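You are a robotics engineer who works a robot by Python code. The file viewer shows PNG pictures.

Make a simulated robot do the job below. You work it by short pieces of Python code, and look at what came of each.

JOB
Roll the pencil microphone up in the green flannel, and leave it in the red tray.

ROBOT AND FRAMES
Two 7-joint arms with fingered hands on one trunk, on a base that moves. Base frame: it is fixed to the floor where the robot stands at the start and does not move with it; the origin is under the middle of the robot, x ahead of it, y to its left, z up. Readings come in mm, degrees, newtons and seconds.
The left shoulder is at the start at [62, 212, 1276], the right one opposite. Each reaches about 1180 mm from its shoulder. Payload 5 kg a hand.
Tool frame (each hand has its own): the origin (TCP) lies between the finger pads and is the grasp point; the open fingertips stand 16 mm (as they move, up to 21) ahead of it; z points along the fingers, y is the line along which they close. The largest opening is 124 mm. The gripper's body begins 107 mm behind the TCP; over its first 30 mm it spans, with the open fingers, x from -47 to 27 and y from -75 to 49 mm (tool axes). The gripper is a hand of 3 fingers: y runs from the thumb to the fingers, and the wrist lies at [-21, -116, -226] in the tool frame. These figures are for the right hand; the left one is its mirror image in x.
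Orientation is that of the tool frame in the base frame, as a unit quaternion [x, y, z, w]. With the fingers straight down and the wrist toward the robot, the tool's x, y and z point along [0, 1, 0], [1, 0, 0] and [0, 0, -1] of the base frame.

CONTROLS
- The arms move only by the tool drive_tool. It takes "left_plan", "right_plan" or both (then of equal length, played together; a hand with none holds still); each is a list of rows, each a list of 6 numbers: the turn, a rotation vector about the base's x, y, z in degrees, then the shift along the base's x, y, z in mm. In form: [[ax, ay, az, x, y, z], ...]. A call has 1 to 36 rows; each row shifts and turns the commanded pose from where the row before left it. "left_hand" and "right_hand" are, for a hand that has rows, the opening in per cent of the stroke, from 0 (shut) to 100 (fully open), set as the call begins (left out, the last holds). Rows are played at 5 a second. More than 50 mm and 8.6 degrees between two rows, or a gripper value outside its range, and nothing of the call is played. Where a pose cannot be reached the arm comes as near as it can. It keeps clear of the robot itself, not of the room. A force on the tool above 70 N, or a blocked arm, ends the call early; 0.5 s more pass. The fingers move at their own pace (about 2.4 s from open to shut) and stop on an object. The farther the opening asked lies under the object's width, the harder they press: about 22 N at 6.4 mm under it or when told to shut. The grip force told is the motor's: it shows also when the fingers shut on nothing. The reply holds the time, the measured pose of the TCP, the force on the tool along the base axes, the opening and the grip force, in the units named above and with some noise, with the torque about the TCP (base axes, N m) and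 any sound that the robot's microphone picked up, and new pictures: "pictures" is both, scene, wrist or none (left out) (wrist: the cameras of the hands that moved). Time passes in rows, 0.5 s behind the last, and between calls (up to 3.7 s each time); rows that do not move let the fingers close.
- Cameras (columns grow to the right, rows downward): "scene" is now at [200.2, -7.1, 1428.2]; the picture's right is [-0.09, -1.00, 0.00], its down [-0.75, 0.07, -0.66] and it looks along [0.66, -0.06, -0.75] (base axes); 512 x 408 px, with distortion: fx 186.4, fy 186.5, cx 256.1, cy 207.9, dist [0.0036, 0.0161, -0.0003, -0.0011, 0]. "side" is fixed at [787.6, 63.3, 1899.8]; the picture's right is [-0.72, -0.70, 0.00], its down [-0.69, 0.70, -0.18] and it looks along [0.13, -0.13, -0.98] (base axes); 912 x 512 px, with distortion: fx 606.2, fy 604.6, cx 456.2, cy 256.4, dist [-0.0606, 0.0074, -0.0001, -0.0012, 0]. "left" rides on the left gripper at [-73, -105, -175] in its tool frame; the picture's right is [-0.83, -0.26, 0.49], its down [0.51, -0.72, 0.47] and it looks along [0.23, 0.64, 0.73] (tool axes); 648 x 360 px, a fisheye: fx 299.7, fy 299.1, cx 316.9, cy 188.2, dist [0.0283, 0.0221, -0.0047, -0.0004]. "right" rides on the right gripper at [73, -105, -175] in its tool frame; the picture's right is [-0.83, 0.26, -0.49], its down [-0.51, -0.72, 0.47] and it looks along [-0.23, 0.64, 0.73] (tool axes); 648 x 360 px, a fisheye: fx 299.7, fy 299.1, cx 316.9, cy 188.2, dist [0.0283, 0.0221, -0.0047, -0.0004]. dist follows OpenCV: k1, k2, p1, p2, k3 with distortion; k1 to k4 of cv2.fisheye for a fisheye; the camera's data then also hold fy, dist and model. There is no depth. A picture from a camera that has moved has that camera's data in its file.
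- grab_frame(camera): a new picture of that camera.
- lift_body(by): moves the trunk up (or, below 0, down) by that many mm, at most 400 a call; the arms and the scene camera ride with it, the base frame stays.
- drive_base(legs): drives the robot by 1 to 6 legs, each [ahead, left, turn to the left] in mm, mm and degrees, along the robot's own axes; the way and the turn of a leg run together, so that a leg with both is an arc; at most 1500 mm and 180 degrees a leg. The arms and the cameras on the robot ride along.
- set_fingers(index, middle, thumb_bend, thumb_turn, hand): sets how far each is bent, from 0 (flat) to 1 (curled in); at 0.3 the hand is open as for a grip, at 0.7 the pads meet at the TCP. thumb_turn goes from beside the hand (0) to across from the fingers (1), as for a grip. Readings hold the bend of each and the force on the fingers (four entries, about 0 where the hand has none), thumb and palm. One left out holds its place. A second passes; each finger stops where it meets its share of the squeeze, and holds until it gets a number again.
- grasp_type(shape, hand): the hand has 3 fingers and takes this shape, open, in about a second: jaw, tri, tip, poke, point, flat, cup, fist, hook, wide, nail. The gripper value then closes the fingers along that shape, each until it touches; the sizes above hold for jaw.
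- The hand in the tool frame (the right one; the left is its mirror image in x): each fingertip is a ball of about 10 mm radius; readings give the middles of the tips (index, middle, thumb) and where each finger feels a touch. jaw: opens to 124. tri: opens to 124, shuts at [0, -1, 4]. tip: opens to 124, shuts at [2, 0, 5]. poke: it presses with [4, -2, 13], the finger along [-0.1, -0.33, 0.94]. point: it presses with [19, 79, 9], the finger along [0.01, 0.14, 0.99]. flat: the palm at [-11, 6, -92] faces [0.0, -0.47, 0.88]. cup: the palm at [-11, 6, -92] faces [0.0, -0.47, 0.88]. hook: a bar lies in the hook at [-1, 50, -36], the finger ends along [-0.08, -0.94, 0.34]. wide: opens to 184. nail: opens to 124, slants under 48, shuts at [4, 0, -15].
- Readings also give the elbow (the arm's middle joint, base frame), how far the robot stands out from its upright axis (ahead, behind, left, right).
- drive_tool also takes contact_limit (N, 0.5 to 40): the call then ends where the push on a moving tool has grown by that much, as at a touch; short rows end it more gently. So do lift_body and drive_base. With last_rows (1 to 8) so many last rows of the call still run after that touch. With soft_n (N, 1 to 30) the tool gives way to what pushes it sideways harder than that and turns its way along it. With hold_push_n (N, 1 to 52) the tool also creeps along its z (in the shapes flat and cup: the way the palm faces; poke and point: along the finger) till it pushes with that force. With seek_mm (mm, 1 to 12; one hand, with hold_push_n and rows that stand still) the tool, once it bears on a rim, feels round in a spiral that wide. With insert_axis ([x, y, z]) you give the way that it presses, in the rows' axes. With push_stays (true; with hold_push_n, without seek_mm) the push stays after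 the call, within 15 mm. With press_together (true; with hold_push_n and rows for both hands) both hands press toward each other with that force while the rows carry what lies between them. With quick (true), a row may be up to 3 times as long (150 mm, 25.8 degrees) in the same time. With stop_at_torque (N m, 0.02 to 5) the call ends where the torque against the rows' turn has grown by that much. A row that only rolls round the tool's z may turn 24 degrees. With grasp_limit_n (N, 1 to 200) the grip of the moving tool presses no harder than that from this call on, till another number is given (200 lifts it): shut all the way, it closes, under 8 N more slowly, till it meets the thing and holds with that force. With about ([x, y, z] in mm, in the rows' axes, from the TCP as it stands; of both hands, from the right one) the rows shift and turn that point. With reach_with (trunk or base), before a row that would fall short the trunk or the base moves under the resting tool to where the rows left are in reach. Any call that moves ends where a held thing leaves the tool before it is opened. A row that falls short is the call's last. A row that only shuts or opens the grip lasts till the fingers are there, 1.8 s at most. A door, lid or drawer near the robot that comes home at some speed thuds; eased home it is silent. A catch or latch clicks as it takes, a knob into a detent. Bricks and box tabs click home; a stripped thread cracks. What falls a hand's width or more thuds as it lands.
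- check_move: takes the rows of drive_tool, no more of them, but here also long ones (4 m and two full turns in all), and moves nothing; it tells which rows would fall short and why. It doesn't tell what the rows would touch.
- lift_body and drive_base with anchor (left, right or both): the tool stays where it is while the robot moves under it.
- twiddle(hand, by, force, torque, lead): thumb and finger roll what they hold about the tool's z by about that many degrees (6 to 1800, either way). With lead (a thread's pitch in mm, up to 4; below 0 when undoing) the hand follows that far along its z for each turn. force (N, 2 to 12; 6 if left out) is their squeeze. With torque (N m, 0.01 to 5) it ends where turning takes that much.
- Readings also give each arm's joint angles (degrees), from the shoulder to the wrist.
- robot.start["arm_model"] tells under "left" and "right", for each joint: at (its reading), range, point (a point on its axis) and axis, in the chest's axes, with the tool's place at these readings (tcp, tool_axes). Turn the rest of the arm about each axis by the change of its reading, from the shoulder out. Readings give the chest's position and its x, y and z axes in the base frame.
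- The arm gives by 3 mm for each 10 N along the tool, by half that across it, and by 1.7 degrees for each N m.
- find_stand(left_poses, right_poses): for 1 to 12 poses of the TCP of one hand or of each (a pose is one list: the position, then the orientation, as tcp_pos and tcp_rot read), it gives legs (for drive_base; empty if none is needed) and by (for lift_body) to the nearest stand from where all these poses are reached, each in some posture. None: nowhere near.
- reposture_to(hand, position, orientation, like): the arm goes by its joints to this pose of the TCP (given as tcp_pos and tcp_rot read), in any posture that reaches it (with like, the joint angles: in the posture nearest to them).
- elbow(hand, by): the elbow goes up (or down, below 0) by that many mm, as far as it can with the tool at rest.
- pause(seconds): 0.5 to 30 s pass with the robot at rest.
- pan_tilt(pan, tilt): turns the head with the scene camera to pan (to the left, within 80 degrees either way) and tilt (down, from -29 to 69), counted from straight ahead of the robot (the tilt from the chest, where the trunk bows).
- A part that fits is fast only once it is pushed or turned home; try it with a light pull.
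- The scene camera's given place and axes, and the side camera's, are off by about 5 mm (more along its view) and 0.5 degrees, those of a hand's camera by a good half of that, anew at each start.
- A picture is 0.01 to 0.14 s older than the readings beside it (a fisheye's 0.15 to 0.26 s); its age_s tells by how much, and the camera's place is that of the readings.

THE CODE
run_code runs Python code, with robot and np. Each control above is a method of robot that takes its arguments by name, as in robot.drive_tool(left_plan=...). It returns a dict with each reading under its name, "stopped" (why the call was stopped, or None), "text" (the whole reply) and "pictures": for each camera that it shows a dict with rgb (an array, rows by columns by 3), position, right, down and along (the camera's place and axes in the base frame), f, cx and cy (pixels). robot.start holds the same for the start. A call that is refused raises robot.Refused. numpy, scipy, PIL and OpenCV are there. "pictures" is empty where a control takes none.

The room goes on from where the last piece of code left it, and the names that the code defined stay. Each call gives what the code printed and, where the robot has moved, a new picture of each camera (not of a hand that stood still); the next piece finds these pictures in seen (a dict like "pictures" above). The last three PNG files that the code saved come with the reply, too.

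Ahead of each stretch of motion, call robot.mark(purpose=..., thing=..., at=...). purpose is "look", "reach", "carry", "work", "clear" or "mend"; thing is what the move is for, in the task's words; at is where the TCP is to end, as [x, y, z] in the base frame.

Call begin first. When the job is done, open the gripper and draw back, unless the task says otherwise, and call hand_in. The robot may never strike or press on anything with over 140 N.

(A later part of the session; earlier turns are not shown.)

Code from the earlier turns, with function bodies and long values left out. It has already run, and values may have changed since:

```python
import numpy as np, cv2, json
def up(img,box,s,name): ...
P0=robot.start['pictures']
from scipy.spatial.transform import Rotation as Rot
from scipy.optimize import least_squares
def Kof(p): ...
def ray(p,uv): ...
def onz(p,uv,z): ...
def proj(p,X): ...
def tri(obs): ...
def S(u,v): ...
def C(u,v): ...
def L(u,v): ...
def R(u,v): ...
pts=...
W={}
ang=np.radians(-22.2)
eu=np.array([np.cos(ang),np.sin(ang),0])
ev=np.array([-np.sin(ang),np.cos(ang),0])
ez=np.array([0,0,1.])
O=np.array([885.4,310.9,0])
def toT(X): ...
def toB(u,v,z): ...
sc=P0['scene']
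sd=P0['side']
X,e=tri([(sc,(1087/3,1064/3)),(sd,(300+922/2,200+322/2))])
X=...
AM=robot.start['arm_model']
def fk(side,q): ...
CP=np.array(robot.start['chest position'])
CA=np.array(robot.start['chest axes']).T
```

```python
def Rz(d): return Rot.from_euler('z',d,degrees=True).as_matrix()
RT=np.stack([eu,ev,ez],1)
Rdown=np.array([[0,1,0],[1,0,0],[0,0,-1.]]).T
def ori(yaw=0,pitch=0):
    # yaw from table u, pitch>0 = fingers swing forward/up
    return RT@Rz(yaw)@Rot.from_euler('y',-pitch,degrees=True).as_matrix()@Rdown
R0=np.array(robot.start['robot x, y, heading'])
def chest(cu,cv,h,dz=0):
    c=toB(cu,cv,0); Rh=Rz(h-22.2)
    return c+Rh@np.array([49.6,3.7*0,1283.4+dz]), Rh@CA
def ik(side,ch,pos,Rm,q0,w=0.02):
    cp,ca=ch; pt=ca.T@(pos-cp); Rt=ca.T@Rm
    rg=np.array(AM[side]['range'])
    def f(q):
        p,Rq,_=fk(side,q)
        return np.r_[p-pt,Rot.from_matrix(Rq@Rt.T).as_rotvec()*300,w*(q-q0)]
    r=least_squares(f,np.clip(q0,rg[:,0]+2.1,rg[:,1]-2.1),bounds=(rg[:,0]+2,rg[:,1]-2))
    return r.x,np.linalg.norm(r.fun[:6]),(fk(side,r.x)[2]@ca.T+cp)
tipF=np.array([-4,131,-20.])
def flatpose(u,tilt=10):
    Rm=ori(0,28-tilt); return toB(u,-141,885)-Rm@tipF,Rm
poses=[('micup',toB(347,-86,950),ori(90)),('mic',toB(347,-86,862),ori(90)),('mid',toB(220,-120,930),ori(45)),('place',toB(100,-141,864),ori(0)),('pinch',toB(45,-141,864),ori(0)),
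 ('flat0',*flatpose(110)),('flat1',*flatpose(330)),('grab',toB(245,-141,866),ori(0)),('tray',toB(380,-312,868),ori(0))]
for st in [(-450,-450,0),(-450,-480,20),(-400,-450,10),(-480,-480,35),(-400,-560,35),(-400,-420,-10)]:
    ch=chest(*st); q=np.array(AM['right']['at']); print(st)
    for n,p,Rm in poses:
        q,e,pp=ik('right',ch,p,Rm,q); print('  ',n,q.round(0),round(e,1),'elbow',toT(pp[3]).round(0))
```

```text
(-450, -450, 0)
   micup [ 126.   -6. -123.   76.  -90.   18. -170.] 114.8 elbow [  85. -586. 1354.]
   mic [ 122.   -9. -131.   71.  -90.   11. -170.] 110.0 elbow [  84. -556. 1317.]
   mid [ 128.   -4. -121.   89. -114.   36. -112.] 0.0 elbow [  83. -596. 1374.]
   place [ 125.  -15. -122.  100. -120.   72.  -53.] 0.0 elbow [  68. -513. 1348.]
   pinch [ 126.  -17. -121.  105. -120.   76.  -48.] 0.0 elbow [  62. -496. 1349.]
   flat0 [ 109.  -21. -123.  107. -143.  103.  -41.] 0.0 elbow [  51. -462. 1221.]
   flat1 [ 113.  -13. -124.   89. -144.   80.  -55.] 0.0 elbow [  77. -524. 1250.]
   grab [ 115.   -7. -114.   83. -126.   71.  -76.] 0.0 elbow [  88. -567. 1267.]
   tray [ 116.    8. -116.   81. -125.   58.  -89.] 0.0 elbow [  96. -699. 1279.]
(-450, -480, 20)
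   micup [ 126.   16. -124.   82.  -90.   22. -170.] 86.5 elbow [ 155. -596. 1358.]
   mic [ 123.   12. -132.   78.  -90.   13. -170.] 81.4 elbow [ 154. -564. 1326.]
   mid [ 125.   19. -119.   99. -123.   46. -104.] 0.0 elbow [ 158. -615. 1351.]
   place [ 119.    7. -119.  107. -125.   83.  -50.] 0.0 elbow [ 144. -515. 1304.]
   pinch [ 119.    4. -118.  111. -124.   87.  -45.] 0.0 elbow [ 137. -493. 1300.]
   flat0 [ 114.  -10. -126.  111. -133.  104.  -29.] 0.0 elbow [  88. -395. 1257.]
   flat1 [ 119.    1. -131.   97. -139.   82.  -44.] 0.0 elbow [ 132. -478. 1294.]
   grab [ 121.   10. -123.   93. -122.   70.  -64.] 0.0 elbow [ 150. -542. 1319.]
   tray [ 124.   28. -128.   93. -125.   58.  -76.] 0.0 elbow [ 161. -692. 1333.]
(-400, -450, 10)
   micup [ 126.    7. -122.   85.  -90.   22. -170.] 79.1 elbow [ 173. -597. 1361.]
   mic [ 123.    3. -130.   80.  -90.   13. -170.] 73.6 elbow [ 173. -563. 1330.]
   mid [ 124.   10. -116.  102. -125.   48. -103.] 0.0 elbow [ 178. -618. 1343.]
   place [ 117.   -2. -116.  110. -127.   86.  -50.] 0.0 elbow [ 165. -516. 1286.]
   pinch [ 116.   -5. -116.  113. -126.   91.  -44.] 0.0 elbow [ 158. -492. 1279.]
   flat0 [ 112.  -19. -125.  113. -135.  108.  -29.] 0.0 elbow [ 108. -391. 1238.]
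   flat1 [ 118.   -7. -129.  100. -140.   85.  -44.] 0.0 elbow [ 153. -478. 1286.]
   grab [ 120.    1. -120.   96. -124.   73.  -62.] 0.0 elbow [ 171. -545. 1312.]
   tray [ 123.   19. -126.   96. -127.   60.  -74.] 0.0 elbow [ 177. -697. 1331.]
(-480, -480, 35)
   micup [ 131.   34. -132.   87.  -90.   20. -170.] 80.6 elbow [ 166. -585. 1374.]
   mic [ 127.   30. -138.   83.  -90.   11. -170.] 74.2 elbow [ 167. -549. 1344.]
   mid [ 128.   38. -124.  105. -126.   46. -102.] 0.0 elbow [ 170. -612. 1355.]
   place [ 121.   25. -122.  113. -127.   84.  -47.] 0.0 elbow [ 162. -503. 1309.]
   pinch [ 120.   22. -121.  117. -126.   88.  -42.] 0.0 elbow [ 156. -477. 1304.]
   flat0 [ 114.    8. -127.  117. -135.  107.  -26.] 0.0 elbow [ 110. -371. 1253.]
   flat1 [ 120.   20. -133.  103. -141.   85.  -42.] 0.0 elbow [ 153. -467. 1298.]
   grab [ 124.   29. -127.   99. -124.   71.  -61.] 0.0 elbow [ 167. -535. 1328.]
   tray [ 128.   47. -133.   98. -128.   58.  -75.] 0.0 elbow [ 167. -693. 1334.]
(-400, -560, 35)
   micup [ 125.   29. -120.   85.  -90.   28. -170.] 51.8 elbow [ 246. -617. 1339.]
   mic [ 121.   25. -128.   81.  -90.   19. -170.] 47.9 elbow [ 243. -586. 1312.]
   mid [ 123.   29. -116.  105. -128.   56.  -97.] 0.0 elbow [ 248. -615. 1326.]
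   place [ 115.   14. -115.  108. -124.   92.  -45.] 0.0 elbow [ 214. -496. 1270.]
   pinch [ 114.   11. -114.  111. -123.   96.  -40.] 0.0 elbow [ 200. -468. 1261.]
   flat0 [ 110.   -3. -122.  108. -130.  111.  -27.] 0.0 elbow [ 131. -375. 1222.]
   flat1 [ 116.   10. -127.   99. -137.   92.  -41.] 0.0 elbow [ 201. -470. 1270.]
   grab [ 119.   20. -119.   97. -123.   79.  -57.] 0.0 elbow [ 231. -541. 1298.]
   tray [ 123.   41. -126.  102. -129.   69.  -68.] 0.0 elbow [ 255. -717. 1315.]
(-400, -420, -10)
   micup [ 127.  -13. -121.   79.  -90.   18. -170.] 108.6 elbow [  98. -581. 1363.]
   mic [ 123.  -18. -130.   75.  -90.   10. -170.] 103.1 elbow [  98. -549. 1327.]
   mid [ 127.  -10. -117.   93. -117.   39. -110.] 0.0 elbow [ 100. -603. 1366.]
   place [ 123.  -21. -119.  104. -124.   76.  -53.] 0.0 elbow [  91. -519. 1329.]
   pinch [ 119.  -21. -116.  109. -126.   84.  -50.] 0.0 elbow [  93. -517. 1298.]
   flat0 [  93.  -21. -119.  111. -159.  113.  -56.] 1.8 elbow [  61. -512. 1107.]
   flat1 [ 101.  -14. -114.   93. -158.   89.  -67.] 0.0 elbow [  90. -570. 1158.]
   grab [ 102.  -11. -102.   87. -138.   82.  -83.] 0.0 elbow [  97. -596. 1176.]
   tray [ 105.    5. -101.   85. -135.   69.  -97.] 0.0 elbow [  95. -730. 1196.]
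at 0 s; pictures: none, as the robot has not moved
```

```python
def ik2(side,ch,pos,Rm,q0,qn,w=0.02,wn=0.03):
    cp,ca=ch; pt=ca.T@(pos-cp); Rt=ca.T@Rm
    rg=np.array(AM[side]['range']); mid=rg.mean(1); half=(rg[:,1]-rg[:,0])/2
    def f(q):
        p,Rq,_=fk(side,q)
        return np.r_[p-pt,Rot.from_matrix(Rq@Rt.T).as_rotvec()*300,0.002*(q-q0),2*((q-mid)/half)**3]
    r=least_squares(f,np.clip(q0,rg[:,0]+1.1,rg[:,1]-1.1),bounds=(rg[:,0]+1,rg[:,1]-1))
    return r.x,np.linalg.norm(r.fun[:6]),(fk(side,r.x)[2]@ca.T+cp)
for st in [(-450,-450,0),(-480,-440,15),(-480,-480,35)]:
  for q0 in ([82,40,-60,100,50,-70,30],[82,40,-60,100,-100,70,-100]):
    ch=chest(*st); q=np.array(q0,float); print(st,q0)
    out=[]
    for n,p,Rm in poses[::-1]:
        q,e,pp=ik2('right',ch,p,Rm,q,q); out.append((n,q.round(0),round(e,1),'elbow',toT(pp[3]).round(0)))
    for o in out[::-1]: print('  ',*o)
```

```text
(-450, -450, 0) [82, 40, -60, 100, 50, -70, 30]
   micup [101. -12. -76.  42.  94. -63. -44.] 0.0 elbow [  69. -528. 1180.]
   mic [ 95. -15. -76.  35.  92. -59. -51.] 0.0 elbow [  51. -507. 1138.]
   mid [ 97.   3. -85.  89.  48. -66.  44.] 0.0 elbow [  78. -653. 1139.]
   place [ 100.   -4. -102.  100.   40.  -94.  108.] 0.0 elbow [  77. -590. 1158.]
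   pinch [ 101.   -6. -104.  105.   41.  -97.  115.] 0.0 elbow [  76. -574. 1164.]
   flat0 [ 27. -12. -68. 107. -51. -91.  53.] 0.0 elbow [-342. -529.  816.]
   flat1 [ 66.  -5. -74.  89. -14. -90.  74.] 0.0 elbow [ -60. -585.  928.]
   grab [ 96.  -3. -93.  83.  36. -85.  90.] 0.0 elbow [  71. -600. 1132.]
   tray [ 94.  12. -84.  81.  35. -76.  73.] 0.0 elbow [  66. -729. 1117.]
(-450, -450, 0) [82, 40, -60, 100, -100, 70, -100]
   micup [ 125.   -5. -122.   75.  -90.   20. -171.] 113.9 elbow [  86. -589. 1348.]
   mic [ 121.   -9. -130.   71.  -90.   12. -171.] 109.5 elbow [  85. -560. 1312.]
   mid [ 111.    2. -101.   89. -123.   53. -125.] 0.0 elbow [  97. -647. 1246.]
   place [ 111.   -8. -111.  100. -131.   85.  -63.] 0.0 elbow [  87. -565. 1243.]
   pinch [ 112.  -10. -112.  105. -130.   89.  -57.] 0.0 elbow [  83. -547. 1247.]
   flat0 [ 107.  -19. -122.  107. -145.  105.  -44.] 0.0 elbow [  53. -473. 1202.]
   flat1 [ 107.  -10. -118.   89. -150.   84.  -62.] 0.0 elbow [  79. -550. 1206.]
   grab [ 109.   -5. -107.   83. -131.   76.  -80.] 0.0 elbow [  88. -583. 1225.]
   tray [ 109.   11. -105.   81. -131.   65.  -95.] 0.0 elbow [  91. -720. 1224.]
(-480, -440, 15) [82, 40, -60, 100, 50, -70, 30]
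   micup [ 97.   9. -69.  55.  88. -65. -37.] 0.0 elbow [  98. -552. 1151.]
   mic [ 92.   7. -68.  50.  85. -61. -43.] 0.0 elbow [  81. -538. 1107.]
   mid [ 95.  22. -81.  96.  47. -67.  47.] 0.0 elbow [  98. -656. 1135.]
   place [ 104.   13. -103.  107.   42.  -93.  114.] 0.0 elbow [ 109. -576. 1186.]
   pinch [  42.   -8.  -45.  112.  -27. -109.   48.] 0.0 elbow [-222. -493.  836.]
   flat0 [ 28.  -7. -54. 113. -51. -92.  53.] 0.0 elbow [-331. -528.  807.]
   flat1 [ 55.   4. -53.  96. -24. -89.  64.] 0.0 elbow [-104. -560.  875.]
   grab [ 99.  16. -93.  91.  38. -85.  95.] 0.0 elbow [ 103. -601. 1152.]
   tray [ 92.  32. -80.  88.  36. -76.  75.] 0.0 elbow [  82. -736. 1123.]
(-480, -440, 15) [82, 40, -60, 100, -100, 70, -100]
   micup [ 127.   13. -126.   81.  -90.   19. -171.] 102.8 elbow [ 110. -582. 1362.]
   mic [ 123.    9. -133.   77.  -90.   11. -171.] 97.4 elbow [ 111. -549. 1329.]
   mid [ 111.   22. -101.   96. -126.   55. -122.] 0.0 elbow [ 119. -650. 1245.]
   place [ 115.    9. -115.  107. -130.   84.  -57.] 0.0 elbow [ 113. -545. 1273.]
   pinch [ 117.    6. -117.  112. -128.   87.  -50.] 0.0 elbow [ 108. -518. 1284.]
   flat0 [ 115.   -9. -128.  113. -137.  101.  -31.] 0.0 elbow [  67. -408. 1266.]
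   flat1 [ 112.    6. -123.   96. -148.   84.  -54.] 0.0 elbow [ 108. -524. 1243.]
   grab [ 112.   13. -110.   91. -131.   76.  -75.] 0.0 elbow [ 117. -578. 1245.]
   tray [ 108.   31. -103.   88. -134.   67.  -93.] 0.0 elbow [ 106. -727. 1222.]
(-480, -480, 35) [82, 40, -60, 100, 50, -70, 30]
   micup [ 91.  34. -62.  70.  84. -64. -28.] 0.0 elbow [ 154. -587. 1132.]
   mic [ 84.  31. -59.  66.  80. -60. -32.] 0.0 elbow [ 135. -579. 1083.]
   mid [ 91.  43. -75. 105.  45. -70.  54.] 0.0 elbow [ 155. -660. 1139.]
   place [  41.   -5.  -23.  113.  -30. -107.   43.] 0.0 elbow [-196. -473.  830.]
   pinch [  36.   -8.  -26.  117.  -36. -108.   43.] 0.0 elbow [-243. -471.  822.]
   flat0 [ 25.  -6. -39. 117. -55. -95.  54.] 0.0 elbow [-309. -534.  802.]
   flat1 [ 43.   5. -28. 103. -34. -89.  55.] 0.0 elbow [-136. -531.  833.]
   grab [ 99.  36. -92.  99.  40. -88. 103.] 0.0 elbow [ 165. -597. 1169.]
   tray [ 88.  54. -77.  98.  37. -78.  84.] 0.0 elbow [ 138. -755. 1148.]
(-480, -480, 35) [82, 40, -60, 100, -100, 70, -100]
   micup [ 130.   35. -130.   87.  -90.   21. -171.] 79.5 elbow [ 167. -589. 1367.]
   mic [ 126.   30. -137.   83.  -90.   12. -171.] 73.6 elbow [ 169. -553. 1338.]
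   mid [ 107.   44.  -96.  105. -131.   61. -117.] 0.0 elbow [ 173. -654. 1227.]
   place [ 116.   28. -117.  113. -129.   88.  -51.] 0.0 elbow [ 167. -520. 1276.]
   pinch [ 118.   23. -120.  117. -127.   90.  -43.] 0.0 elbow [ 158. -483. 1292.]
   flat0 [ 120.    3. -134.  117. -129.  100.  -20.] 0.0 elbow [  87. -336. 1303.]
   flat1 [ 113.   25. -124.  103. -147.   89.  -48.] 0.0 elbow [ 163. -501. 1253.]
   grab [ 111.   34. -109.   99. -132.   81.  -69.] 0.0 elbow [ 174. -576. 1244.]
   tray [ 103.   55.  -97.   98. -137.   72.  -89.] 0.0 elbow [ 154. -746. 1214.]
at 0 s; pictures: none, as the robot has not moved
```

```python
rgR=np.array(AM['right']['range'])
def ikfix(ch,pos,Rm,q0,j3):
    cp,ca=ch; pt=ca.T@(pos-cp); Rt=ca.T@Rm
    idx=[0,1,3,4,5,6]
    def f(x):
        q=np.zeros(7);q[idx]=x;q[2]=j3
        p,Rq,_=fk('right',q)
        return np.r_[p-pt,Rot.from_matrix(Rq@Rt.T).as_rotvec()*300]
    r=least_squares(f,np.array(q0)[idx],method='lm',max_nfev=200)
    q=np.zeros(7);q[idx]=r.x;q[2]=j3
    return q,np.linalg.norm(r.fun)
def flatpose(u,tilt=10,yaw=0):
    Rm=RT@Rot.from_euler('y',tilt,degrees=True).as_matrix()@Rz(yaw)@RT.T@ori(0,28); return toB(u,-141,885)-Rm@tipF,Rm
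poses=[('mic',toB(347,-86,868),ori(90)),('pinch',toB(70,-141,868),ori(0)),('flat0',*flatpose(130)),('flat1',*flatpose(330)),('tray',toB(380,-312,872),ori(0))]
import time
t0=time.time()
for st in [(-520,-450,22),(-560,-450,40),(-600,-440,55),(-560,-500,40)]:
    ch=chest(*st); c=toB(st[0],st[1],0); print(st,'shoulder',toT(ch[0]+ch[1]@np.array([20,-211.7,0])).round())
    for n,p,Rm in poses:
        q,e,pp=ik2('right',ch,p,Rm,np.array([82,40,-60,100,20,-70,50.]),None)
        res={}
        for sg in(1,-1):
            qq=q.copy()
            for j3 in np.arange(round(q[2]/15)*15,sg*146,sg*15):
                qq,e=ikfix(ch,p,Rm,qq,j3)
                if e>1: break
                el=fk('right',qq)[2][3]@ch[1].T+ch[0]
                marg=np.min(np.minimum(qq-rgR[:,0],rgR[:,1]-qq)); dist=np.hypot(*(el-c)[:2])
                if marg>0: res[j3]=f"{j3:.0f}:m{marg:.0f}/d{dist:.0f}/z{el[2]:.0f}"
        print('  ',n,q.round(),' '.join(res[k] for k in sorted(res)))
print(time.time()-t0)
```

```text
(-520, -450, 22) shoulder [-378. -621. 1275.]
   mic [ 91.  12. -62.  46.  84. -63. -46.] -120:m19/d611/z1248 -105:m37/d612/z1213 -90:m38/d608/z1177 -75:m37/d599/z1140 -60:m35/d584/z1106 -45:m32/d564/z1077 -30:m27/d543/z1054 -15:m21/d520/z1040 0:m15/d502/z1037 15:m9/d488/z1046 30:m4/d481/z1064
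   pinch [ 105.   20. -103.  109.   43.  -93.  116.] -135:m12/d573/z1409 -120:m27/d616/z1309 -105:m23/d625/z1208 -90:m14/d609/z1113 -75:m7/d567/z1022 -60:m4/d498/z938 -45:m4/d393/z870 -30:m12/d257/z840
   flat0 [ 33.  -4. -46. 112. -46. -93.  54.] -135:m12/d561/z1324 -120:m10/d593/z1205 -105:m3/d582/z1094 -90:m1/d540/z996 -75:m3/d470/z911 -60:m10/d366/z843 -45:m19/d220/z809
   flat1 [ 54.   7. -44.  95. -24. -87.  62.] -135:m12/d599/z1310 -120:m27/d618/z1231 -105:m26/d616/z1151 -90:m23/d595/z1073 -75:m22/d556/z1000 -60:m23/d496/z933 -45:m27/d414/z877 -30:m19/d314/z844 -15:m4/d223/z852
   tray [ 91.  38. -77.  85.  37. -75.  74.] -135:m12/d649/z1350 -120:m27/d663/z1292 -105:m42/d666/z1235 -90:m45/d661/z1178 -75:m40/d647/z1122 -60:m35/d622/z1065 -45:m31/d586/z1008 -30:m28/d535/z956 -15:m27/d474/z917 0:m20/d417/z905 15:m8/d385/z924
(-560, -450, 40) shoulder [-372. -569. 1275.]
   mic [ 84.  35. -51.  56.  84. -64. -44.] -135:m4/d662/z1296 -120:m23/d668/z1262 -105:m38/d669/z1226 -90:m51/d665/z1189 -75:m54/d658/z1152 -60:m54/d645/z1115 -45:m48/d628/z1079 -30:m42/d606/z1046 -15:m35/d580/z1019 0:m29/d555/z1003 15:m25/d536/z1002 30:m22/d525/z1016 45:m17/d523/z1044 60:m13/d528/z1081 75:m10/d536/z1124 90:m9/d546/z1171 105:m10/d557/z1218 120:m13/d567/z1263 135:m12/d578/z1304
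   pinch [101.  44. -98. 116.  41. -95. 116.] -135:m12/d651/z1369 -120:m27/d671/z1291 -105:m23/d673/z1219 -90:m17/d664/z1152 -75:m11/d643/z1085 -60:m7/d608/z1016 -45:m3/d550/z944 -30:m2/d458/z874 -15:m8/d330/z829 0:m5/d224/z845
   flat0 [ 28.   1. -25. 119. -46. -91.  51.] -135:m12/d636/z1296 -120:m9/d650/z1207 -105:m3/d642/z1127 -90:m0/d619/z1053 -60:m2/d521/z915 -45:m7/d431/z852 -30:m18/d297/z806 -15:m9/d126/z813
   flat1 [ 43.  11. -17. 102. -29. -84.  52.] -135:m12/d660/z1299 -120:m27/d669/z1235 -105:m26/d667/z1174 -90:m24/d654/z1116 -75:m22/d633/z1058 -60:m21/d599/z999 -45:m22/d548/z938 -30:m25/d473/z880 -15:m32/d373/z836 0:m16/d278/z829
   tray [ 84.  61. -69.  90.  40. -72.  75.] -135:m12/d690/z1327 -120:m27/d695/z1284 -105:m42/d696/z1244 -90:m48/d693/z1207 -75:m45/d686/z1168 -60:m41/d675/z1127 -45:m37/d657/z1081 -30:m33/d628/z1027 -15:m29/d583/z968 0:m26/d522/z915 15:m27/d463/z891 30:m22/d433/z905 45:m12/d438/z951 60:m4/d459/z1013 75:m0/d484/z1082 105:m0/d524/z1228 120:m4/d538/z1302 135:m12/d551/z1374
(-600, -440, 55) shoulder [-388. -506. 1275.]
   mic [ 73.  54. -38.  59.  87. -64. -46.] -135:m9/d693/z1294 -120:m23/d695/z1264 -105:m35/d695/z1236 -90:m45/d692/z1207 -75:m54/d687/z1178 -60:m57/d680/z1147 -45:m53/d669/z1114 -30:m47/d653/z1078 -15:m40/d633/z1042 0:m33/d608/z1011 15:m26/d584/z991 30:m21/d568/z990 45:m18/d564/z1010 60:m17/d570/z1047 75:m20/d582/z1097 90:m25/d596/z1153 105:m28/d609/z1212 120:m27/d620/z1269 135:m12/d631/z1319
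   pinch [ 90.  66. -86. 121.  38. -94. 113.] -135:m12/d693/z1325 -120:m23/d698/z1276 -105:m23/d698/z1233 -90:m22/d693/z1195 -75:m19/d686/z1156 -60:m15/d673/z1113 -45:m11/d651/z1061 -30:m7/d611/z994 -15:m4/d533/z910 0:m6/d401/z834 15:m15/d278/z821
   flat0 [ 22.   4.  -5. 125. -42. -89.  48.] -135:m12/d683/z1272 -120:m9/d686/z1212 -105:m6/d680/z1160 -90:m4/d668/z1112 -75:m2/d650/z1065 -60:m2/d622/z1013 -45:m3/d578/z955 -30:m6/d504/z887 -15:m15/d375/z820 0:m19/d196/z797
   flat1 [ 34.  14.   7. 107. -27. -80.  45.] -135:m12/d694/z1284 -120:m27/d696/z1240 -105:m30/d693/z1201 -90:m28/d687/z1165 -75:m26/d678/z1128 -60:m25/d663/z1088 -45:m24/d640/z1040 -30:m24/d601/z981 -15:m26/d534/z911 0:m31/d430/z845 15:m26/d323/z817 30:m10/d281/z841
   tray [ 64.  80. -54.  91.  45. -64.  77.] -135:m12/d702/z1289 -120:m27/d702/z1271 -105:m42/d701/z1255 -90:m53/d700/z1242 -75:m53/d699/z1228 -60:m52/d697/z1212 -45:m50/d693/z1192 -30:m47/d687/z1163 -15:m43/d673/z1116 0:m36/d638/z1038 15:m30/d572/z947 30:m28/d503/z893 45:m31/d476/z899 60:m25/d493/z951 75:m20/d528/z1028 90:m18/d562/z1119 105:m20/d587/z1217 120:m25/d604/z1315 135:m12/d613/z1404
(-560, -500, 40) shoulder [-372. -619. 1275.]
   mic [ 87.  29. -51.  48.  81. -64. -45.] -135:m1/d651/z1282 -120:m20/d656/z1252 -105:m36/d656/z1220 -90:m46/d653/z1186 -75:m46/d646/z1153 -60:m46/d634/z1119 -45:m46/d619/z1088 -30:m43/d600/z1061 -15:m38/d579/z1040 0:m33/d560/z1029 15:m28/d544/z1030 30:m22/d536/z1044 45:m17/d533/z1068 60:m13/d536/z1099 75:m11/d542/z1136 90:m10/d550/z1174 105:m11/d558/z1214 120:m13/d568/z1251 135:m12/d578/z1285
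   pinch [103.  38. -99. 110.  43. -94. 116.] -135:m12/d637/z1376 -120:m27/d659/z1297 -105:m23/d664/z1221 -90:m17/d654/z1149 -75:m11/d631/z1078 -60:m6/d591/z1006 -45:m3/d529/z935 -30:m4/d435/z871 -15:m10/d317/z839 0:m0/d236/z865
   flat0 [ 33.  -1. -28. 113. -46. -93.  54.] -135:m12/d621/z1307 -120:m11/d638/z1217 -105:m4/d632/z1132 -90:m1/d608/z1054 -75:m0/d566/z980 -60:m2/d502/z910 -45:m8/d408/z848 -30:m20/d274/z810 -15:m4/d129/z826
   flat1 [ 47.  10. -21.  96. -29. -85.  55.] -135:m12/d648/z1300 -120:m27/d659/z1236 -105:m27/d657/z1173 -90:m24/d644/z1112 -75:m22/d620/z1051 -60:m21/d583/z991 -45:m23/d529/z931 -30:m26/d453/z878 -15:m27/d362/z844 0:m12/d284/z846
   tray [ 87.  56. -72.  87.  39. -73.  76.] -135:m12/d684/z1331 -120:m27/d690/z1285 -105:m42/d691/z1242 -90:m47/d688/z1200 -75:m43/d680/z1158 -60:m39/d667/z1113 -45:m35/d645/z1064 -30:m31/d612/z1011 -15:m28/d565/z957 0:m27/d507/z915 15:m29/d457/z901 30:m18/d435/z922 45:m9/d440/z969 60:m2/d459/z1028 120:m2/d530/z1299 135:m9/d542/z1365
24.201711416244507
at 0 s; pictures: none, as the robot has not moved
```

```python
qL0=np.array(AM['left']['at'])
handpts=np.array([[0,0,0],[37,91,15],[-31,91,15],[0,-83,15],[-73,-105,-175],[37,60,-90]])
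def armpts(side,q,ch):
    p,Rm,pp=fk(side,q); cp,ca=ch
    hp=handpts*np.array([1 if side=='left' else -1,1,1])
    return (pp@ca.T+cp),((hp@Rm.T+p)@ca.T+cp),ca@Rm
def pathrep(side,qa,qb,ch,n=11):
    A=armpts(side,qa,ch)[1][0];B=armpts(side,qb,ch)[1][0]
    for s in np.linspace(0,1,n):
        pp,hp,_=armpts(side,qa+(qb-qa)*s,ch); t=hp[0]
        dev=np.linalg.norm(np.cross(t-A,B-A))/np.linalg.norm(B-A)
        print(f'{s:.1f}','tcp',t.round(),toT(t).round(),'dev',round(dev),'elbow',pp[3].round(),'v',round(toT(pp[3])[1]),'wrist',pp[5].round(),'v',round(toT(pp[5])[1]),'handvmax',round(max(toT(h)[1] for h in hp)))
for qb in ([2,7,-2,66,25,-50,20],[0,7,-5,70,20,-65,20]):
    qb=np.array(qb,float); pathrep('left',qL0,qb,(CP,CA))
    pp,hp,Rm=armpts('left',qb,chest(-520,-470,22.6)); print('at stand',[toT(h).round() for h in hp],toT(pp[3]),toT(pp[5])); print(Rm.round(2).T*100)
```

```text
0.0 tcp [ 624.  302. 1084.] [-238. -107. 1084.] dev 0 elbow [299. 472. 948.] v -73 wrist [ 509.  323. 1309.] v -131 handvmax -38
0.1 tcp [ 650.  296. 1011.] [-212. -103. 1011.] dev 58 elbow [273. 453. 918.] v -100 wrist [ 550.  335. 1242.] v -105 handvmax -35
0.2 tcp [664. 290. 928.] [-197. -103.  928.] dev 110 elbow [243. 434. 890.] v -129 wrist [ 580.  344. 1162.] v -85 handvmax -27
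0.3 tcp [664. 284. 838.] [-195. -109.  838.] dev 154 elbow [209. 415. 866.] v -160 wrist [ 595.  350. 1073.] v -74 handvmax -25
0.4 tcp [647. 277. 741.] [-208. -122.  741.] dev 187 elbow [172. 395. 846.] v -192 wrist [593. 353. 978.] v -72 handvmax -31
0.5 tcp [612. 268. 643.] [-237. -143.  643.] dev 204 elbow [133. 374. 830.] v -225 wrist [573. 352. 880.] v -80 handvmax -46
0.6 tcp [558. 258. 545.] [-283. -173.  545.] dev 205 elbow [ 92. 354. 818.] v -260 wrist [533. 347. 782.] v -100 handvmax -72
0.7 tcp [484. 245. 453.] [-347. -213.  453.] dev 185 elbow [ 49. 333. 811.] v -295 wrist [475. 337. 690.] v -131 handvmax -109
0.8 tcp [392. 228. 370.] [-426. -263.  370.] dev 145 elbow [  6. 312. 810.] v -331 wrist [399. 323. 606.] v -172 handvmax -156
0.9 tcp [282. 209. 300.] [-520. -322.  300.] dev 83 elbow [-38. 291. 813.] v -368 wrist [307. 304. 535.] v -225 handvmax -213
1.0 tcp [159. 186. 248.] [-626. -390.  248.] dev 0 elbow [-81. 269. 821.] v -404 wrist [201. 281. 479.] v -286 handvmax -280
at stand [array([-440., -236.,  248.]), array([-433., -180.,  166.]), array([-377., -217.,  176.]), array([-483., -287.,  298.]), array([-371., -211.,  452.]), array([-413., -125.,  258.])] [-692.8 -250.8  821. ] [-437.4 -131.   479.4]
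[[-55.  82. -15.]
 [ 62.  29. -73.]
 [-56. -50. -67.]]
0.0 tcp [ 624.  302. 1084.] [-238. -107. 1084.] dev 0 elbow [299. 472. 948.] v -73 wrist [ 509.  323. 1309.] v -131 handvmax -38
0.1 tcp [ 643.  297. 1007.] [-219. -105. 1007.] dev 58 elbow [271. 453. 917.] v -101 wrist [ 548.  331. 1240.] v -108 handvmax -36
0.2 tcp [649. 291. 922.] [-211. -108.  922.] dev 111 elbow [240. 434. 889.] v -130 wrist [ 576.  337. 1161.] v -93 handvmax -33
0.3 tcp [640. 284. 829.] [-216. -118.  829.] dev 155 elbow [205. 414. 864.] v -162 wrist [ 589.  340. 1072.] v -85 handvmax -35
0.4 tcp [615. 275. 733.] [-237. -135.  733.] dev 187 elbow [166. 394. 844.] v -195 wrist [585. 339. 978.] v -87 handvmax -47
0.5 tcp [571. 265. 636.] [-274. -162.  636.] dev 204 elbow [125. 374. 828.] v -229 wrist [564. 335. 881.] v -100 handvmax -68
0.6 tcp [508. 252. 543.] [-327. -198.  543.] dev 204 elbow [ 82. 353. 817.] v -265 wrist [523. 327. 786.] v -122 handvmax -100
0.7 tcp [427. 236. 457.] [-396. -243.  457.] dev 185 elbow [ 38. 332. 811.] v -301 wrist [465. 315. 695.] v -155 handvmax -142
0.8 tcp [328. 217. 382.] [-481. -298.  382.] dev 144 elbow [ -7. 310. 811.] v -338 wrist [390. 299. 614.] v -199 handvmax -195
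0.9 tcp [214. 195. 321.] [-578. -362.  321.] dev 83 elbow [-52. 289. 816.] v -375 wrist [299. 279. 546.] v -252 handvmax -258
1.0 tcp [ 87. 169. 279.] [-686. -433.  279.] dev 0 elbow [-97. 267. 826.] v -412 wrist [195. 255. 493.] v -313 handvmax -329
at stand [array([-500., -279.,  279.]), array([-502., -232.,  191.]), array([-451., -277.,  194.]), array([-539., -318.,  342.]), array([-387., -250.,  462.]), array([-455., -174.,  272.])] [-706.8 -258.6  826.1] [-433.2 -158.   492.5]
[[-43.  90.  -5.]
 [ 48.  19. -86.]
 [-76. -40. -51.]]
at 0 s; pictures: none, as the robot has not moved
```

```python
for qb in ([-8,7,-12,95,20,-90,20],[-8,9,-18,92,25,-80,0],[-6,8,-16,90,30,-70,10]):
    qb=np.array(qb,float); pathrep('left',qL0,qb,(CP,CA),9)
    pp,hp,Rm=armpts('left',qb,chest(-520,-470,22.6)); print('at stand',[toT(h).round() for h in hp],toT(pp[3]),toT(pp[5])); print(armpts('left',qb,(CP,CA))[1])
```

```text
0.0 tcp [ 624.  302. 1084.] [-238. -107. 1084.] dev 0 elbow [299. 472. 948.] v -73 wrist [ 509.  323. 1309.] v -131 handvmax -38
0.1 tcp [620. 284. 984.] [-236. -125.  984.] dev 63 elbow [258. 448. 906.] v -111 wrist [ 539.  317. 1222.] v -125 handvmax -58
0.2 tcp [596. 264. 881.] [-250. -152.  881.] dev 114 elbow [209. 423. 870.] v -152 wrist [ 551.  308. 1127.] v -129 handvmax -79
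0.4 tcp [552. 241. 778.] [-282. -190.  778.] dev 149 elbow [154. 398. 842.] v -196 wrist [ 543.  294. 1027.] v -145 handvmax -110
0.5 tcp [487. 216. 681.] [-333. -238.  681.] dev 165 elbow [ 94. 372. 824.] v -243 wrist [514. 277. 927.] v -171 handvmax -154
0.6 tcp [401. 188. 594.] [-402. -297.  594.] dev 159 elbow [ 31. 345. 815.] v -291 wrist [465. 256. 831.] v -210 handvmax -209
0.8 tcp [298. 157. 522.] [-486. -365.  522.] dev 130 elbow [-33. 318. 817.] v -341 wrist [395. 231. 745.] v -259 handvmax -275
0.9 tcp [179. 123. 468.] [-583. -441.  468.] dev 77 elbow [-97. 291. 830.] v -390 wrist [307. 203. 672.] v -318 handvmax -352
1.0 tcp [ 48.  87. 436.] [-690. -524.  436.] dev 0 elbow [-158.  263.  853.] v -439 wrist [205. 171. 617.] v -386 handvmax -436
at stand [array([-504., -370.,  436.]), array([-504., -340.,  341.]), array([-465., -394.,  350.]), array([-544., -387.,  508.]), array([-370., -336.,  602.]), array([-438., -281.,  405.])] [-762.2 -286.3  852.5] [-391.1 -231.2  616.9]
[[ 48.1  86.7 435.6]
 [ 59.  114.4 340.8]
 [ 74.5  48.8 350. ]
 [  4.6  86.5 507.8]
 [185.   66.5 602.4]
 [142.8 143.1 405.2]]
0.0 tcp [ 624.  302. 1084.] [-238. -107. 1084.] dev 0 elbow [299. 472. 948.] v -73 wrist [ 509.  323. 1309.] v -131 handvmax -38
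0.1 tcp [623. 281. 980.] [-232. -127.  980.] dev 67 elbow [257. 449. 907.] v -109 wrist [ 541.  315. 1219.] v -126 handvmax -64
0.2 tcp [600. 257. 873.] [-244. -158.  873.] dev 122 elbow [208. 426. 871.] v -149 wrist [ 554.  302. 1119.] v -133 handvmax -93
0.4 tcp [555. 230. 766.] [-275. -200.  766.] dev 160 elbow [153. 402. 844.] v -192 wrist [ 546.  285. 1014.] v -152 handvmax -132
0.5 tcp [487. 201. 664.] [-327. -253.  664.] dev 177 elbow [ 94. 378. 826.] v -237 wrist [514. 265. 909.] v -183 handvmax -184
0.6 tcp [398. 168. 573.] [-398. -316.  573.] dev 171 elbow [ 31. 353. 818.] v -284 wrist [459. 240. 810.] v -227 handvmax -248
0.8 tcp [289. 134. 498.] [-485. -390.  498.] dev 139 elbow [-33. 327. 820.] v -332 wrist [383. 211. 722.] v -282 handvmax -323
0.9 tcp [163.  96. 443.] [-587. -471.  443.] dev 82 elbow [-97. 302. 832.] v -380 wrist [287. 179. 649.] v -348 handvmax -408
1.0 tcp [ 26.  57. 412.] [-700. -560.  412.] dev 0 elbow [-158.  276.  854.] v -427 wrist [177. 144. 597.] v -422 handvmax -501
at stand [array([-513., -405.,  412.]), array([-483., -397.,  318.]), array([-465., -457.,  345.]), array([-571., -396.,  472.]), array([-416., -374.,  603.]), array([-418., -346.,  389.])] [-767.2 -274.4  854.3] [-406.6 -267.   597.1]
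[[ 26.   57.1 412. ]
 [ 56.9  53.4 317.6]
 [ 50.   -8.7 344.5]
 [-24.3  88.6 471.9]
 [127.7  48.8 603.2]
 [136.5  75.7 389.4]]
0.0 tcp [ 624.  302. 1084.] [-238. -107. 1084.] dev 0 elbow [299. 472. 948.] v -73 wrist [ 509.  323. 1309.] v -131 handvmax -38
0.1 tcp [629. 277. 985.] [-225. -129.  985.] dev 64 elbow [259. 448. 907.] v -109 wrist [ 543.  317. 1221.] v -124 handvmax -64
0.2 tcp [614. 249. 880.] [-228. -160.  880.] dev 116 elbow [212. 424. 872.] v -149 wrist [ 558.  306. 1122.] v -128 handvmax -90
0.4 tcp [577. 218. 775.] [-250. -202.  775.] dev 151 elbow [159. 400. 845.] v -192 wrist [ 552.  291. 1017.] v -145 handvmax -127
0.5 tcp [519. 185. 673.] [-291. -255.  673.] dev 167 elbow [102. 374. 826.] v -237 wrist [524. 271. 912.] v -174 handvmax -175
0.6 tcp [440. 149. 579.] [-352. -318.  579.] dev 162 elbow [ 41. 348. 816.] v -284 wrist [472. 247. 812.] v -215 handvmax -236
0.8 tcp [340. 111. 499.] [-429. -391.  499.] dev 132 elbow [-22. 322. 816.] v -332 wrist [399. 220. 721.] v -268 handvmax -307
0.9 tcp [224.  70. 436.] [-521. -473.  436.] dev 78 elbow [-84. 296. 826.] v -380 wrist [306. 188. 646.] v -332 handvmax -388
1.0 tcp [ 94.  26. 395.] [-625. -562.  395.] dev 0 elbow [-144.  269.  846.] v -428 wrist [198. 153. 589.] v -406 handvmax -477
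at stand [array([-438., -408.,  395.]), array([-406., -387.,  303.]), array([-373., -440.,  331.]), array([-501., -418.,  451.]), array([-368., -355.,  593.]), array([-364., -322.,  380.])] [-750.9 -275.3  845.9] [-390.6 -250.4  589.4]
[[ 94.2  26.3 395.2]
 [131.5  32.6 303.4]
 [141.7 -28.8 330.6]
 [ 32.5  40.8 450.9]
 [179.4  47.5 593.4]
 [195.4  77.3 380.3]]
at 0 s; pictures: none, as the robot has not moved
```

```python
for qb in ([-6,8,-9,95,36,-45,24],[-6,9,-10,98,20,-40,24],[-6,9,-10,98,0,-45,10]):
    qb=np.array(qb,float); pathrep('left',qL0,qb,(CP,CA),9)
    pp,hp,Rm=armpts('left',qb,chest(-520,-470,22.6)); print('at stand',[toT(h).round() for h in hp],toT(pp[3]),toT(pp[5])); print(armpts('left',qb,(CP,CA))[1])
```

```text
0.0 tcp [ 624.  302. 1084.] [-238. -107. 1084.] dev 0 elbow [299. 472. 948.] v -73 wrist [ 509.  323. 1309.] v -131 handvmax -38
0.1 tcp [639. 271. 998.] [-213. -130.  998.] dev 53 elbow [259. 449. 907.] v -109 wrist [ 538.  320. 1226.] v -122 handvmax -64
0.2 tcp [638. 239. 907.] [-202. -160.  907.] dev 94 elbow [212. 425. 872.] v -148 wrist [ 552.  314. 1134.] v -123 handvmax -84
0.4 tcp [620. 207. 814.] [-206. -196.  814.] dev 121 elbow [159. 401. 845.] v -191 wrist [ 546.  304. 1037.] v -134 handvmax -111
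0.5 tcp [585. 175. 723.] [-227. -239.  723.] dev 132 elbow [102. 376. 826.] v -235 wrist [522. 291. 940.] v -155 handvmax -146
0.6 tcp [533. 143. 635.] [-263. -288.  635.] dev 126 elbow [ 41. 351. 817.] v -282 wrist [477. 275. 845.] v -188 handvmax -188
0.8 tcp [465. 112. 553.] [-314. -343.  553.] dev 102 elbow [-21. 325. 817.] v -329 wrist [413. 255. 758.] v -231 handvmax -237
0.9 tcp [381.  82. 482.] [-381. -403.  482.] dev 60 elbow [-83. 299. 826.] v -377 wrist [331. 231. 682.] v -284 handvmax -293
1.0 tcp [283.  52. 424.] [-460. -467.  424.] dev 0 elbow [-143.  273.  846.] v -424 wrist [234. 204. 622.] v -345 handvmax -354
at stand [array([-274., -311.,  424.]), array([-234., -261.,  349.]), array([-186., -293.,  386.]), array([-333., -362.,  456.]), array([-303., -267.,  634.]), array([-259., -198.,  435.])] [-751.5 -270.9  846. ] [-377.7 -190.   622.4]
[[283.   52.2 424.4]
 [339.4  83.  348.6]
 [370.6  35.3 385.6]
 [208.6  28.  455.8]
 [272.9 104.7 634.4]
 [340.4 150.6 434.7]]
0.0 tcp [ 624.  302. 1084.] [-238. -107. 1084.] dev 0 elbow [299. 472. 948.] v -73 wrist [ 509.  323. 1309.] v -131 handvmax -38
0.1 tcp [ 644.  276. 1001.] [-211. -123. 1001.] dev 53 elbow [259. 450. 908.] v -108 wrist [ 536.  319. 1227.] v -125 handvmax -57
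0.2 tcp [648. 251. 912.] [-197. -146.  912.] dev 94 elbow [212. 427. 873.] v -147 wrist [ 548.  311. 1138.] v -127 handvmax -73
0.4 tcp [636. 225. 820.] [-199. -174.  820.] dev 122 elbow [159. 404. 846.] v -188 wrist [ 542.  301. 1044.] v -139 handvmax -94
0.5 tcp [606. 200. 727.] [-217. -208.  727.] dev 134 elbow [102. 380. 828.] v -232 wrist [518. 287. 949.] v -161 handvmax -122
0.6 tcp [558. 175. 637.] [-252. -250.  637.] dev 129 elbow [ 41. 356. 818.] v -277 wrist [474. 270. 858.] v -193 handvmax -158
0.8 tcp [493. 149. 555.] [-302. -299.  555.] dev 105 elbow [-21. 331. 818.] v -324 wrist [413. 250. 774.] v -235 handvmax -203
0.9 tcp [411. 122. 482.] [-368. -354.  482.] dev 62 elbow [-82. 306. 828.] v -370 wrist [335. 227. 701.] v -286 handvmax -255
1.0 tcp [316.  94. 423.] [-446. -416.  423.] dev 0 elbow [-142.  281.  847.] v -416 wrist [242. 201. 642.] v -345 handvmax -314
at stand [array([-260., -260.,  423.]), array([-209., -196.,  368.]), array([-168., -242.,  396.]), array([-326., -311.,  435.]), array([-303., -274.,  635.]), array([-235., -158.,  467.])] [-754.1 -263.7  846.9] [-368.3 -189.6  642.2]
[[315.6  93.8 423.3]
 [387.6 133.9 367.8]
 [407.2  75.3 396.4]
 [234.8  72.5 435.2]
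 [270.4  97.2 635.3]
 [378.  179.  467.1]]
0.0 tcp [ 624.  302. 1084.] [-238. -107. 1084.] dev 0 elbow [299. 472. 948.] v -73 wrist [ 509.  323. 1309.] v -131 handvmax -38
0.1 tcp [ 645.  288. 1000.] [-213. -112. 1000.] dev 55 elbow [259. 450. 908.] v -108 wrist [ 536.  319. 1227.] v -125 handvmax -44
0.2 tcp [651. 275. 908.] [-204. -122.  908.] dev 99 elbow [212. 427. 873.] v -147 wrist [ 548.  311. 1138.] v -127 handvmax -55
0.4 tcp [638. 262. 812.] [-210. -139.  812.] dev 130 elbow [159. 404. 846.] v -188 wrist [ 542.  301. 1044.] v -139 handvmax -71
0.5 tcp [607. 249. 714.] [-235. -163.  714.] dev 143 elbow [102. 380. 828.] v -232 wrist [518. 287. 949.] v -161 handvmax -94
0.6 tcp [555. 235. 619.] [-277. -195.  619.] dev 138 elbow [ 41. 356. 818.] v -277 wrist [474. 270. 858.] v -193 handvmax -127
0.8 tcp [485. 217. 532.] [-335. -238.  532.] dev 113 elbow [-21. 331. 818.] v -324 wrist [413. 250. 774.] v -235 handvmax -171
0.9 tcp [397. 197. 456.] [-409. -290.  456.] dev 67 elbow [-82. 306. 828.] v -370 wrist [335. 227. 701.] v -286 handvmax -226
1.0 tcp [295. 171. 395.] [-494. -352.  395.] dev 0 elbow [-142.  281.  847.] v -416 wrist [242. 201. 642.] v -345 handvmax -291
at stand [array([-308., -197.,  395.]), array([-240., -135.,  357.]), array([-218., -200.,  358.]), array([-388., -224.,  402.]), array([-340., -281.,  592.]), array([-244., -134.,  466.])] [-754.1 -263.7  846.9] [-368.3 -189.6  642.2]
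[[295.  171.2 395.1]
 [381.4 201.7 356.7]
 [376.8 133.9 358. ]
 [211.1 177.  401.8]
 [233.5 105.9 592.4]
 [378.4 204.  466.1]]
at 0 s; pictures: none, as the robot has not moved
```

```python
def show(r,side='right'):
    print('stopped:',r['stopped'],'t',r['time_s'])
    p=np.array(r[side+'_tcp_pos']); Rm=Rot.from_quat(r[side+'_tcp_rot']).as_matrix()
    print(' tcpT',toT(p),'F',np.array(r[side+'_ft_force'])@RT,'w',r[side+'_gripper_width'],'grip',r[side+'_grip_force'],'ff',r[side+'_finger forces'])
    print(' q',r[side+'_joint angles'],'elbowT',toT(r[side+'_elbow']),'bend',r[side+'_bend'])
    print(' tipsT',[toT(p+Rm@np.array(t)) for t in r[side+'_fingertips']])
qb=np.array([-6,9,-10,100,0,-40,10.])
pp,hp,Rm=armpts('left',qb,(CP,CA))
robot.mark(purpose="clear",thing="left arm, away from the wall before driving to the table",at=hp[0].round().tolist())
r=robot.reposture_to(hand='left',position=hp[0].tolist(),orientation=Rot.from_matrix(Rm).as_quat().tolist(),like=qb.tolist())
print(r['text'])
```

```text
time_s: 4.2
left_tcp_pos: [330.4, 162.8, 418.1]
left_tcp_rot: [0.731, 0.679, -0.059, -0.037]
left_ft_force: [0.0, 0.1, 0.8]
left_moment: [-0.01, 0.02, 0.03]
left_gripper_width: 123.7
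left_grip_force: 0.1
left_shape: jaw
left_bend: [0.3, 0.3, 0.3, 0.97]
left_finger forces: [0.0, 0.0, 0.0, 0.0, 0.1, 0.1]
left_fingertips: [[-8.9, 70.7, 3.6], [15.9, 72.2, 4.9], [-0.2, -71.6, 2.0]]
left_joint angles: [-6.0, 8.9, -10.0, 99.9, -0.5, -39.7, 10.5]
left_elbow: [-140.6, 278.9, 846.3]
right_tcp_pos: [665.1, -259.5, 1133.7]
right_tcp_rot: [0.707, 0.707, 0.0, 0.0]
right_ft_force: [0.3, 0.1, 0.0]
right_moment: [0.01, -0.03, 0.03]
right_gripper_width: 123.6
right_grip_force: 0.0
right_shape: jaw
right_bend: [0.3, 0.3, 0.3, 0.97]
right_finger forces: [0.0, 0.0, 0.0, 0.0, 0.0, 0.0]
right_fingertips: [[9.4, 71.0, 3.3], [-16.2, 71.7, 5.0], [0.0, -71.7, 2.4]]
right_joint angles: [82.4, 56.5, -40.0, 123.7, -123.4, 96.0, -130.4]
right_elbow: [317.1, -599.9, 1151.4]
trunk travel left (down, up): [-468.0, 96.0]
robot x, y, heading: [-5.4, -3.8, 0.4]
stands out: [761.0, 260.0, 350.0, 693.0]
chest position: [44.2, 0.2, 1283.5]
chest axes: [[0.9149, 0.0, -0.4036], [0.0, 1.0, 0.0], [0.4036, 0.0, 0.9149]]
head pan, tilt: [-5.1, 48.8]
at 4 s; pictures: scene, left, side
```

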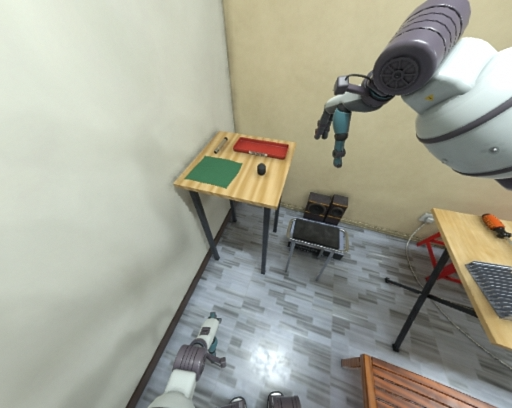

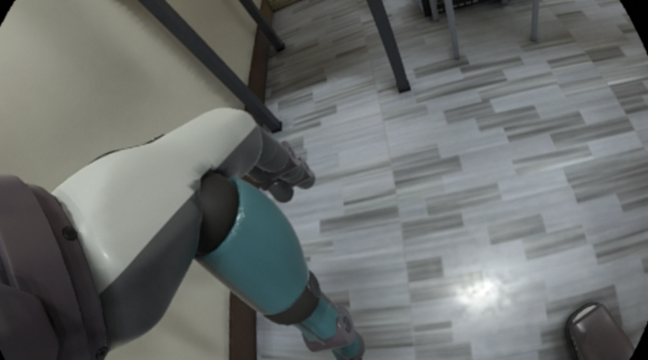

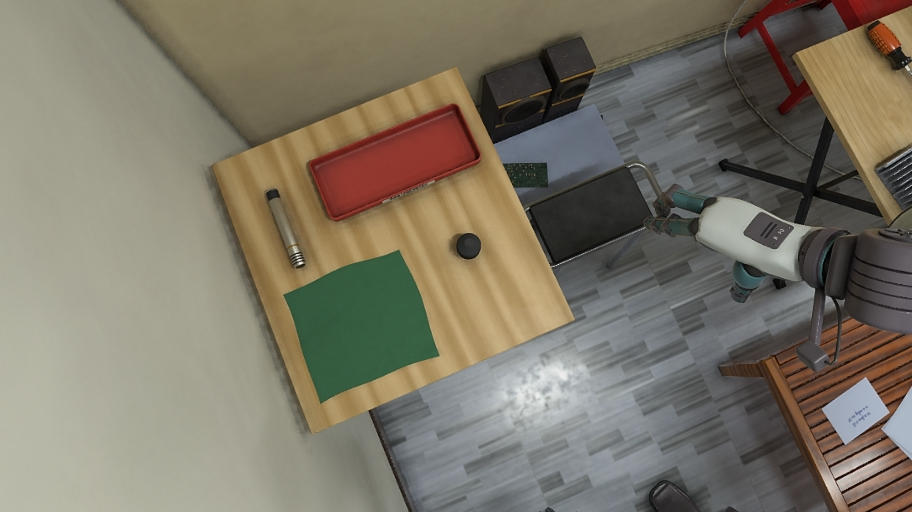

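```python
tgt=toB(-520,-465,0); d=Rz(-0.4)@(tgt-np.array([-5.4,-3.8,0])); print(d)
robot.mark(purpose="reach",thing="pencil microphone",at=toB(347,-86,868).round().tolist())
r=robot.drive_base(legs=[[float(d[0]),float(d[1]),0.0]])
print(r['text']); show(r)
def chof(r): return np.array(r['chest position']),np.array(r['chest axes']).T
ch=chof(r); qa=np.array(r['right_joint angles'])
for (u,v,z,yaw) in [(320,-190,1020,80),(300,-230,1030,70)]:
    q,e,pp=ik2('right',ch,toB(u,v,z),ori(yaw),np.array([95,15,-75,70,70,-62,0.]),None); print(q,e)
    pathrep('right',qa,q,ch,9)
```

```text
[234.2  79.    0. ]
time_s: 6.5
left_tcp_pos: [565.2, 240.9, 417.3]
left_tcp_rot: [0.734, 0.675, -0.059, -0.037]
left_ft_force: [0.8, 1.0, 0.4]
left_moment: [-0.01, 0.03, 0.0]
left_gripper_width: 123.7
left_grip_force: 0.2
left_shape: jaw
left_bend: [0.3, 0.3, 0.3, 0.97]
left_finger forces: [0.0, 0.0, 0.2, 0.1, 0.1, 0.0]
left_fingertips: [[-8.9, 70.7, 3.6], [15.9, 72.2, 4.9], [-0.2, -71.6, 2.0]]
left_joint angles: [-5.9, 9.2, -10.2, 99.8, -0.1, -39.8, 10.2]
left_elbow: [93.7, 361.1, 848.4]
right_tcp_pos: [900.6, -179.9, 1134.2]
right_tcp_rot: [0.707, 0.707, 0.0, 0.0]
right_ft_force: [0.0, 0.4, -1.0]
right_moment: [-0.01, 0.02, 0.0]
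right_gripper_width: 123.6
right_grip_force: 0.1
right_shape: jaw
right_bend: [0.3, 0.3, 0.3, 0.97]
right_finger forces: [0.0, 0.0, 0.1, 0.1, 0.0, 0.0]
right_fingertips: [[9.4, 71.0, 3.3], [-16.2, 71.7, 5.0], [0.0, -71.7, 2.4]]
right_joint angles: [82.4, 56.5, -40.0, 123.7, -123.4, 96.0, -130.4]
right_elbow: [554.2, -518.6, 1150.1]
trunk travel left (down, up): [-468.0, 96.0]
robot x, y, heading: [233.7, 80.2, -0.0]
stands out: [762.0, 260.0, 354.0, 692.0]
chest position: [280.5, 78.8, 1284.8]
chest axes: [[0.9146, 0.0, -0.4044], [-0.0001, 1.0, -0.0003], [0.4044, 0.0003, 0.9146]]
head pan, tilt: [-5.1, 48.8]
stopped: None t 6.5
 tcpT [ 199.5 -448.7 1134.2] F [-0.2  0.4 -1. ] w 123.6 grip 0.1 ff [0.0, 0.0, 0.1, 0.1, 0.0, 0.0]
 q [82.4, 56.5, -40.0, 123.7, -123.4, 96.0, -130.4] elbowT [   6.8 -893.2 1150.1] bend [0.3, 0.3, 0.3, 0.97]
 tipsT [array([ 261.7, -413.1, 1130.9]), array([ 272. , -436.6, 1129.2]), array([ 133.1, -475.8, 1131.8])]
[ 97.7  31.1 -66.3  76.1  84.1 -65.6 -18.7] 0.0017344702673157992
0.0 tcp [ 901. -181. 1134.] [ 200. -449. 1134.] dev 0 elbow [ 555. -519. 1153.] v -893 wrist [ 786. -202. 1359.] v -513 handvmax -386
0.1 tcp [ 887.  -35. 1159.] [ 132. -320. 1159.] dev 130 elbow [ 577. -502. 1149.] v -869 wrist [ 828. -196. 1348.] v -490 handvmax -245
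0.2 tcp [ 885.   57. 1261.] [  96. -235. 1261.] dev 254 elbow [ 600. -484. 1147.] v -844 wrist [ 870. -186. 1334.] v -466 handvmax -158
0.4 tcp [ 945.   71. 1377.] [ 146. -199. 1377.] dev 338 elbow [ 621. -464. 1147.] v -817 wrist [ 909. -174. 1320.] v -440 handvmax -120
0.5 tcp [1065.   28. 1427.] [ 273. -194. 1427.] dev 372 elbow [ 642. -443. 1149.] v -790 wrist [ 945. -160. 1304.] v -414 handvmax -109
0.6 tcp [1189.  -26. 1371.] [ 408. -198. 1371.] dev 348 elbow [ 661. -422. 1153.] v -763 wrist [ 979. -145. 1289.] v -387 handvmax -105
0.8 tcp [1250.  -50. 1236.] [ 474. -196. 1236.] dev 264 elbow [ 680. -399. 1158.] v -735 wrist [1011. -129. 1273.] v -359 handvmax -104
0.9 tcp [1216.  -30. 1094.] [ 435. -191. 1094.] dev 136 elbow [ 697. -376. 1164.] v -707 wrist [1040. -112. 1259.] v -333 handvmax -96
1.0 tcp [1110.   14. 1020.] [ 320. -190. 1020.] dev 0 elbow [ 713. -352. 1172.] v -679 wrist [1066.  -95. 1245.] v -308 handvmax -95
[ 97.8  38.  -68.   87.2  78.1 -64.   -2.5] 0.0014113260253596023
0.0 tcp [ 901. -181. 1134.] [ 200. -449. 1134.] dev 0 elbow [ 555. -519. 1153.] v -893 wrist [ 786. -202. 1359.] v -513 handvmax -386
0.1 tcp [ 881.  -38. 1158.] [ 127. -324. 1158.] dev 131 elbow [ 573. -506. 1152.] v -875 wrist [ 819. -195. 1348.] v -493 handvmax -251
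0.2 tcp [ 869.   54. 1254.] [  82. -244. 1254.] dev 254 elbow [ 590. -493. 1152.] v -856 wrist [ 852. -186. 1336.] v -473 handvmax -168
0.4 tcp [ 917.   72. 1367.] [ 119. -209. 1367.] dev 336 elbow [ 607. -479. 1154.] v -837 wrist [ 883. -176. 1323.] v -452 handvmax -131
0.5 tcp [1023.   35. 1422.] [ 232. -204. 1422.] dev 366 elbow [ 624. -465. 1157.] v -817 wrist [ 912. -164. 1309.] v -430 handvmax -120
0.6 tcp [1140.  -18. 1377.] [ 360. -208. 1377.] dev 340 elbow [ 640. -449. 1161.] v -797 wrist [ 940. -152. 1295.] v -408 handvmax -119
0.8 tcp [1202.  -48. 1253.] [ 429. -213. 1253.] dev 257 elbow [ 656. -434. 1166.] v -776 wrist [ 966. -140. 1281.] v -387 handvmax -119
0.9 tcp [1176.  -43. 1115.] [ 403. -218. 1115.] dev 133 elbow [ 670. -418. 1172.] v -756 wrist [ 991. -128. 1268.] v -366 handvmax -122
1.0 tcp [1076.  -15. 1030.] [ 300. -230. 1030.] dev 0 elbow [ 684. -401. 1180.] v -735 wrist [1014. -116. 1255.] v -346 handvmax -134
at 7 s; pictures: scene, right, left, side
```

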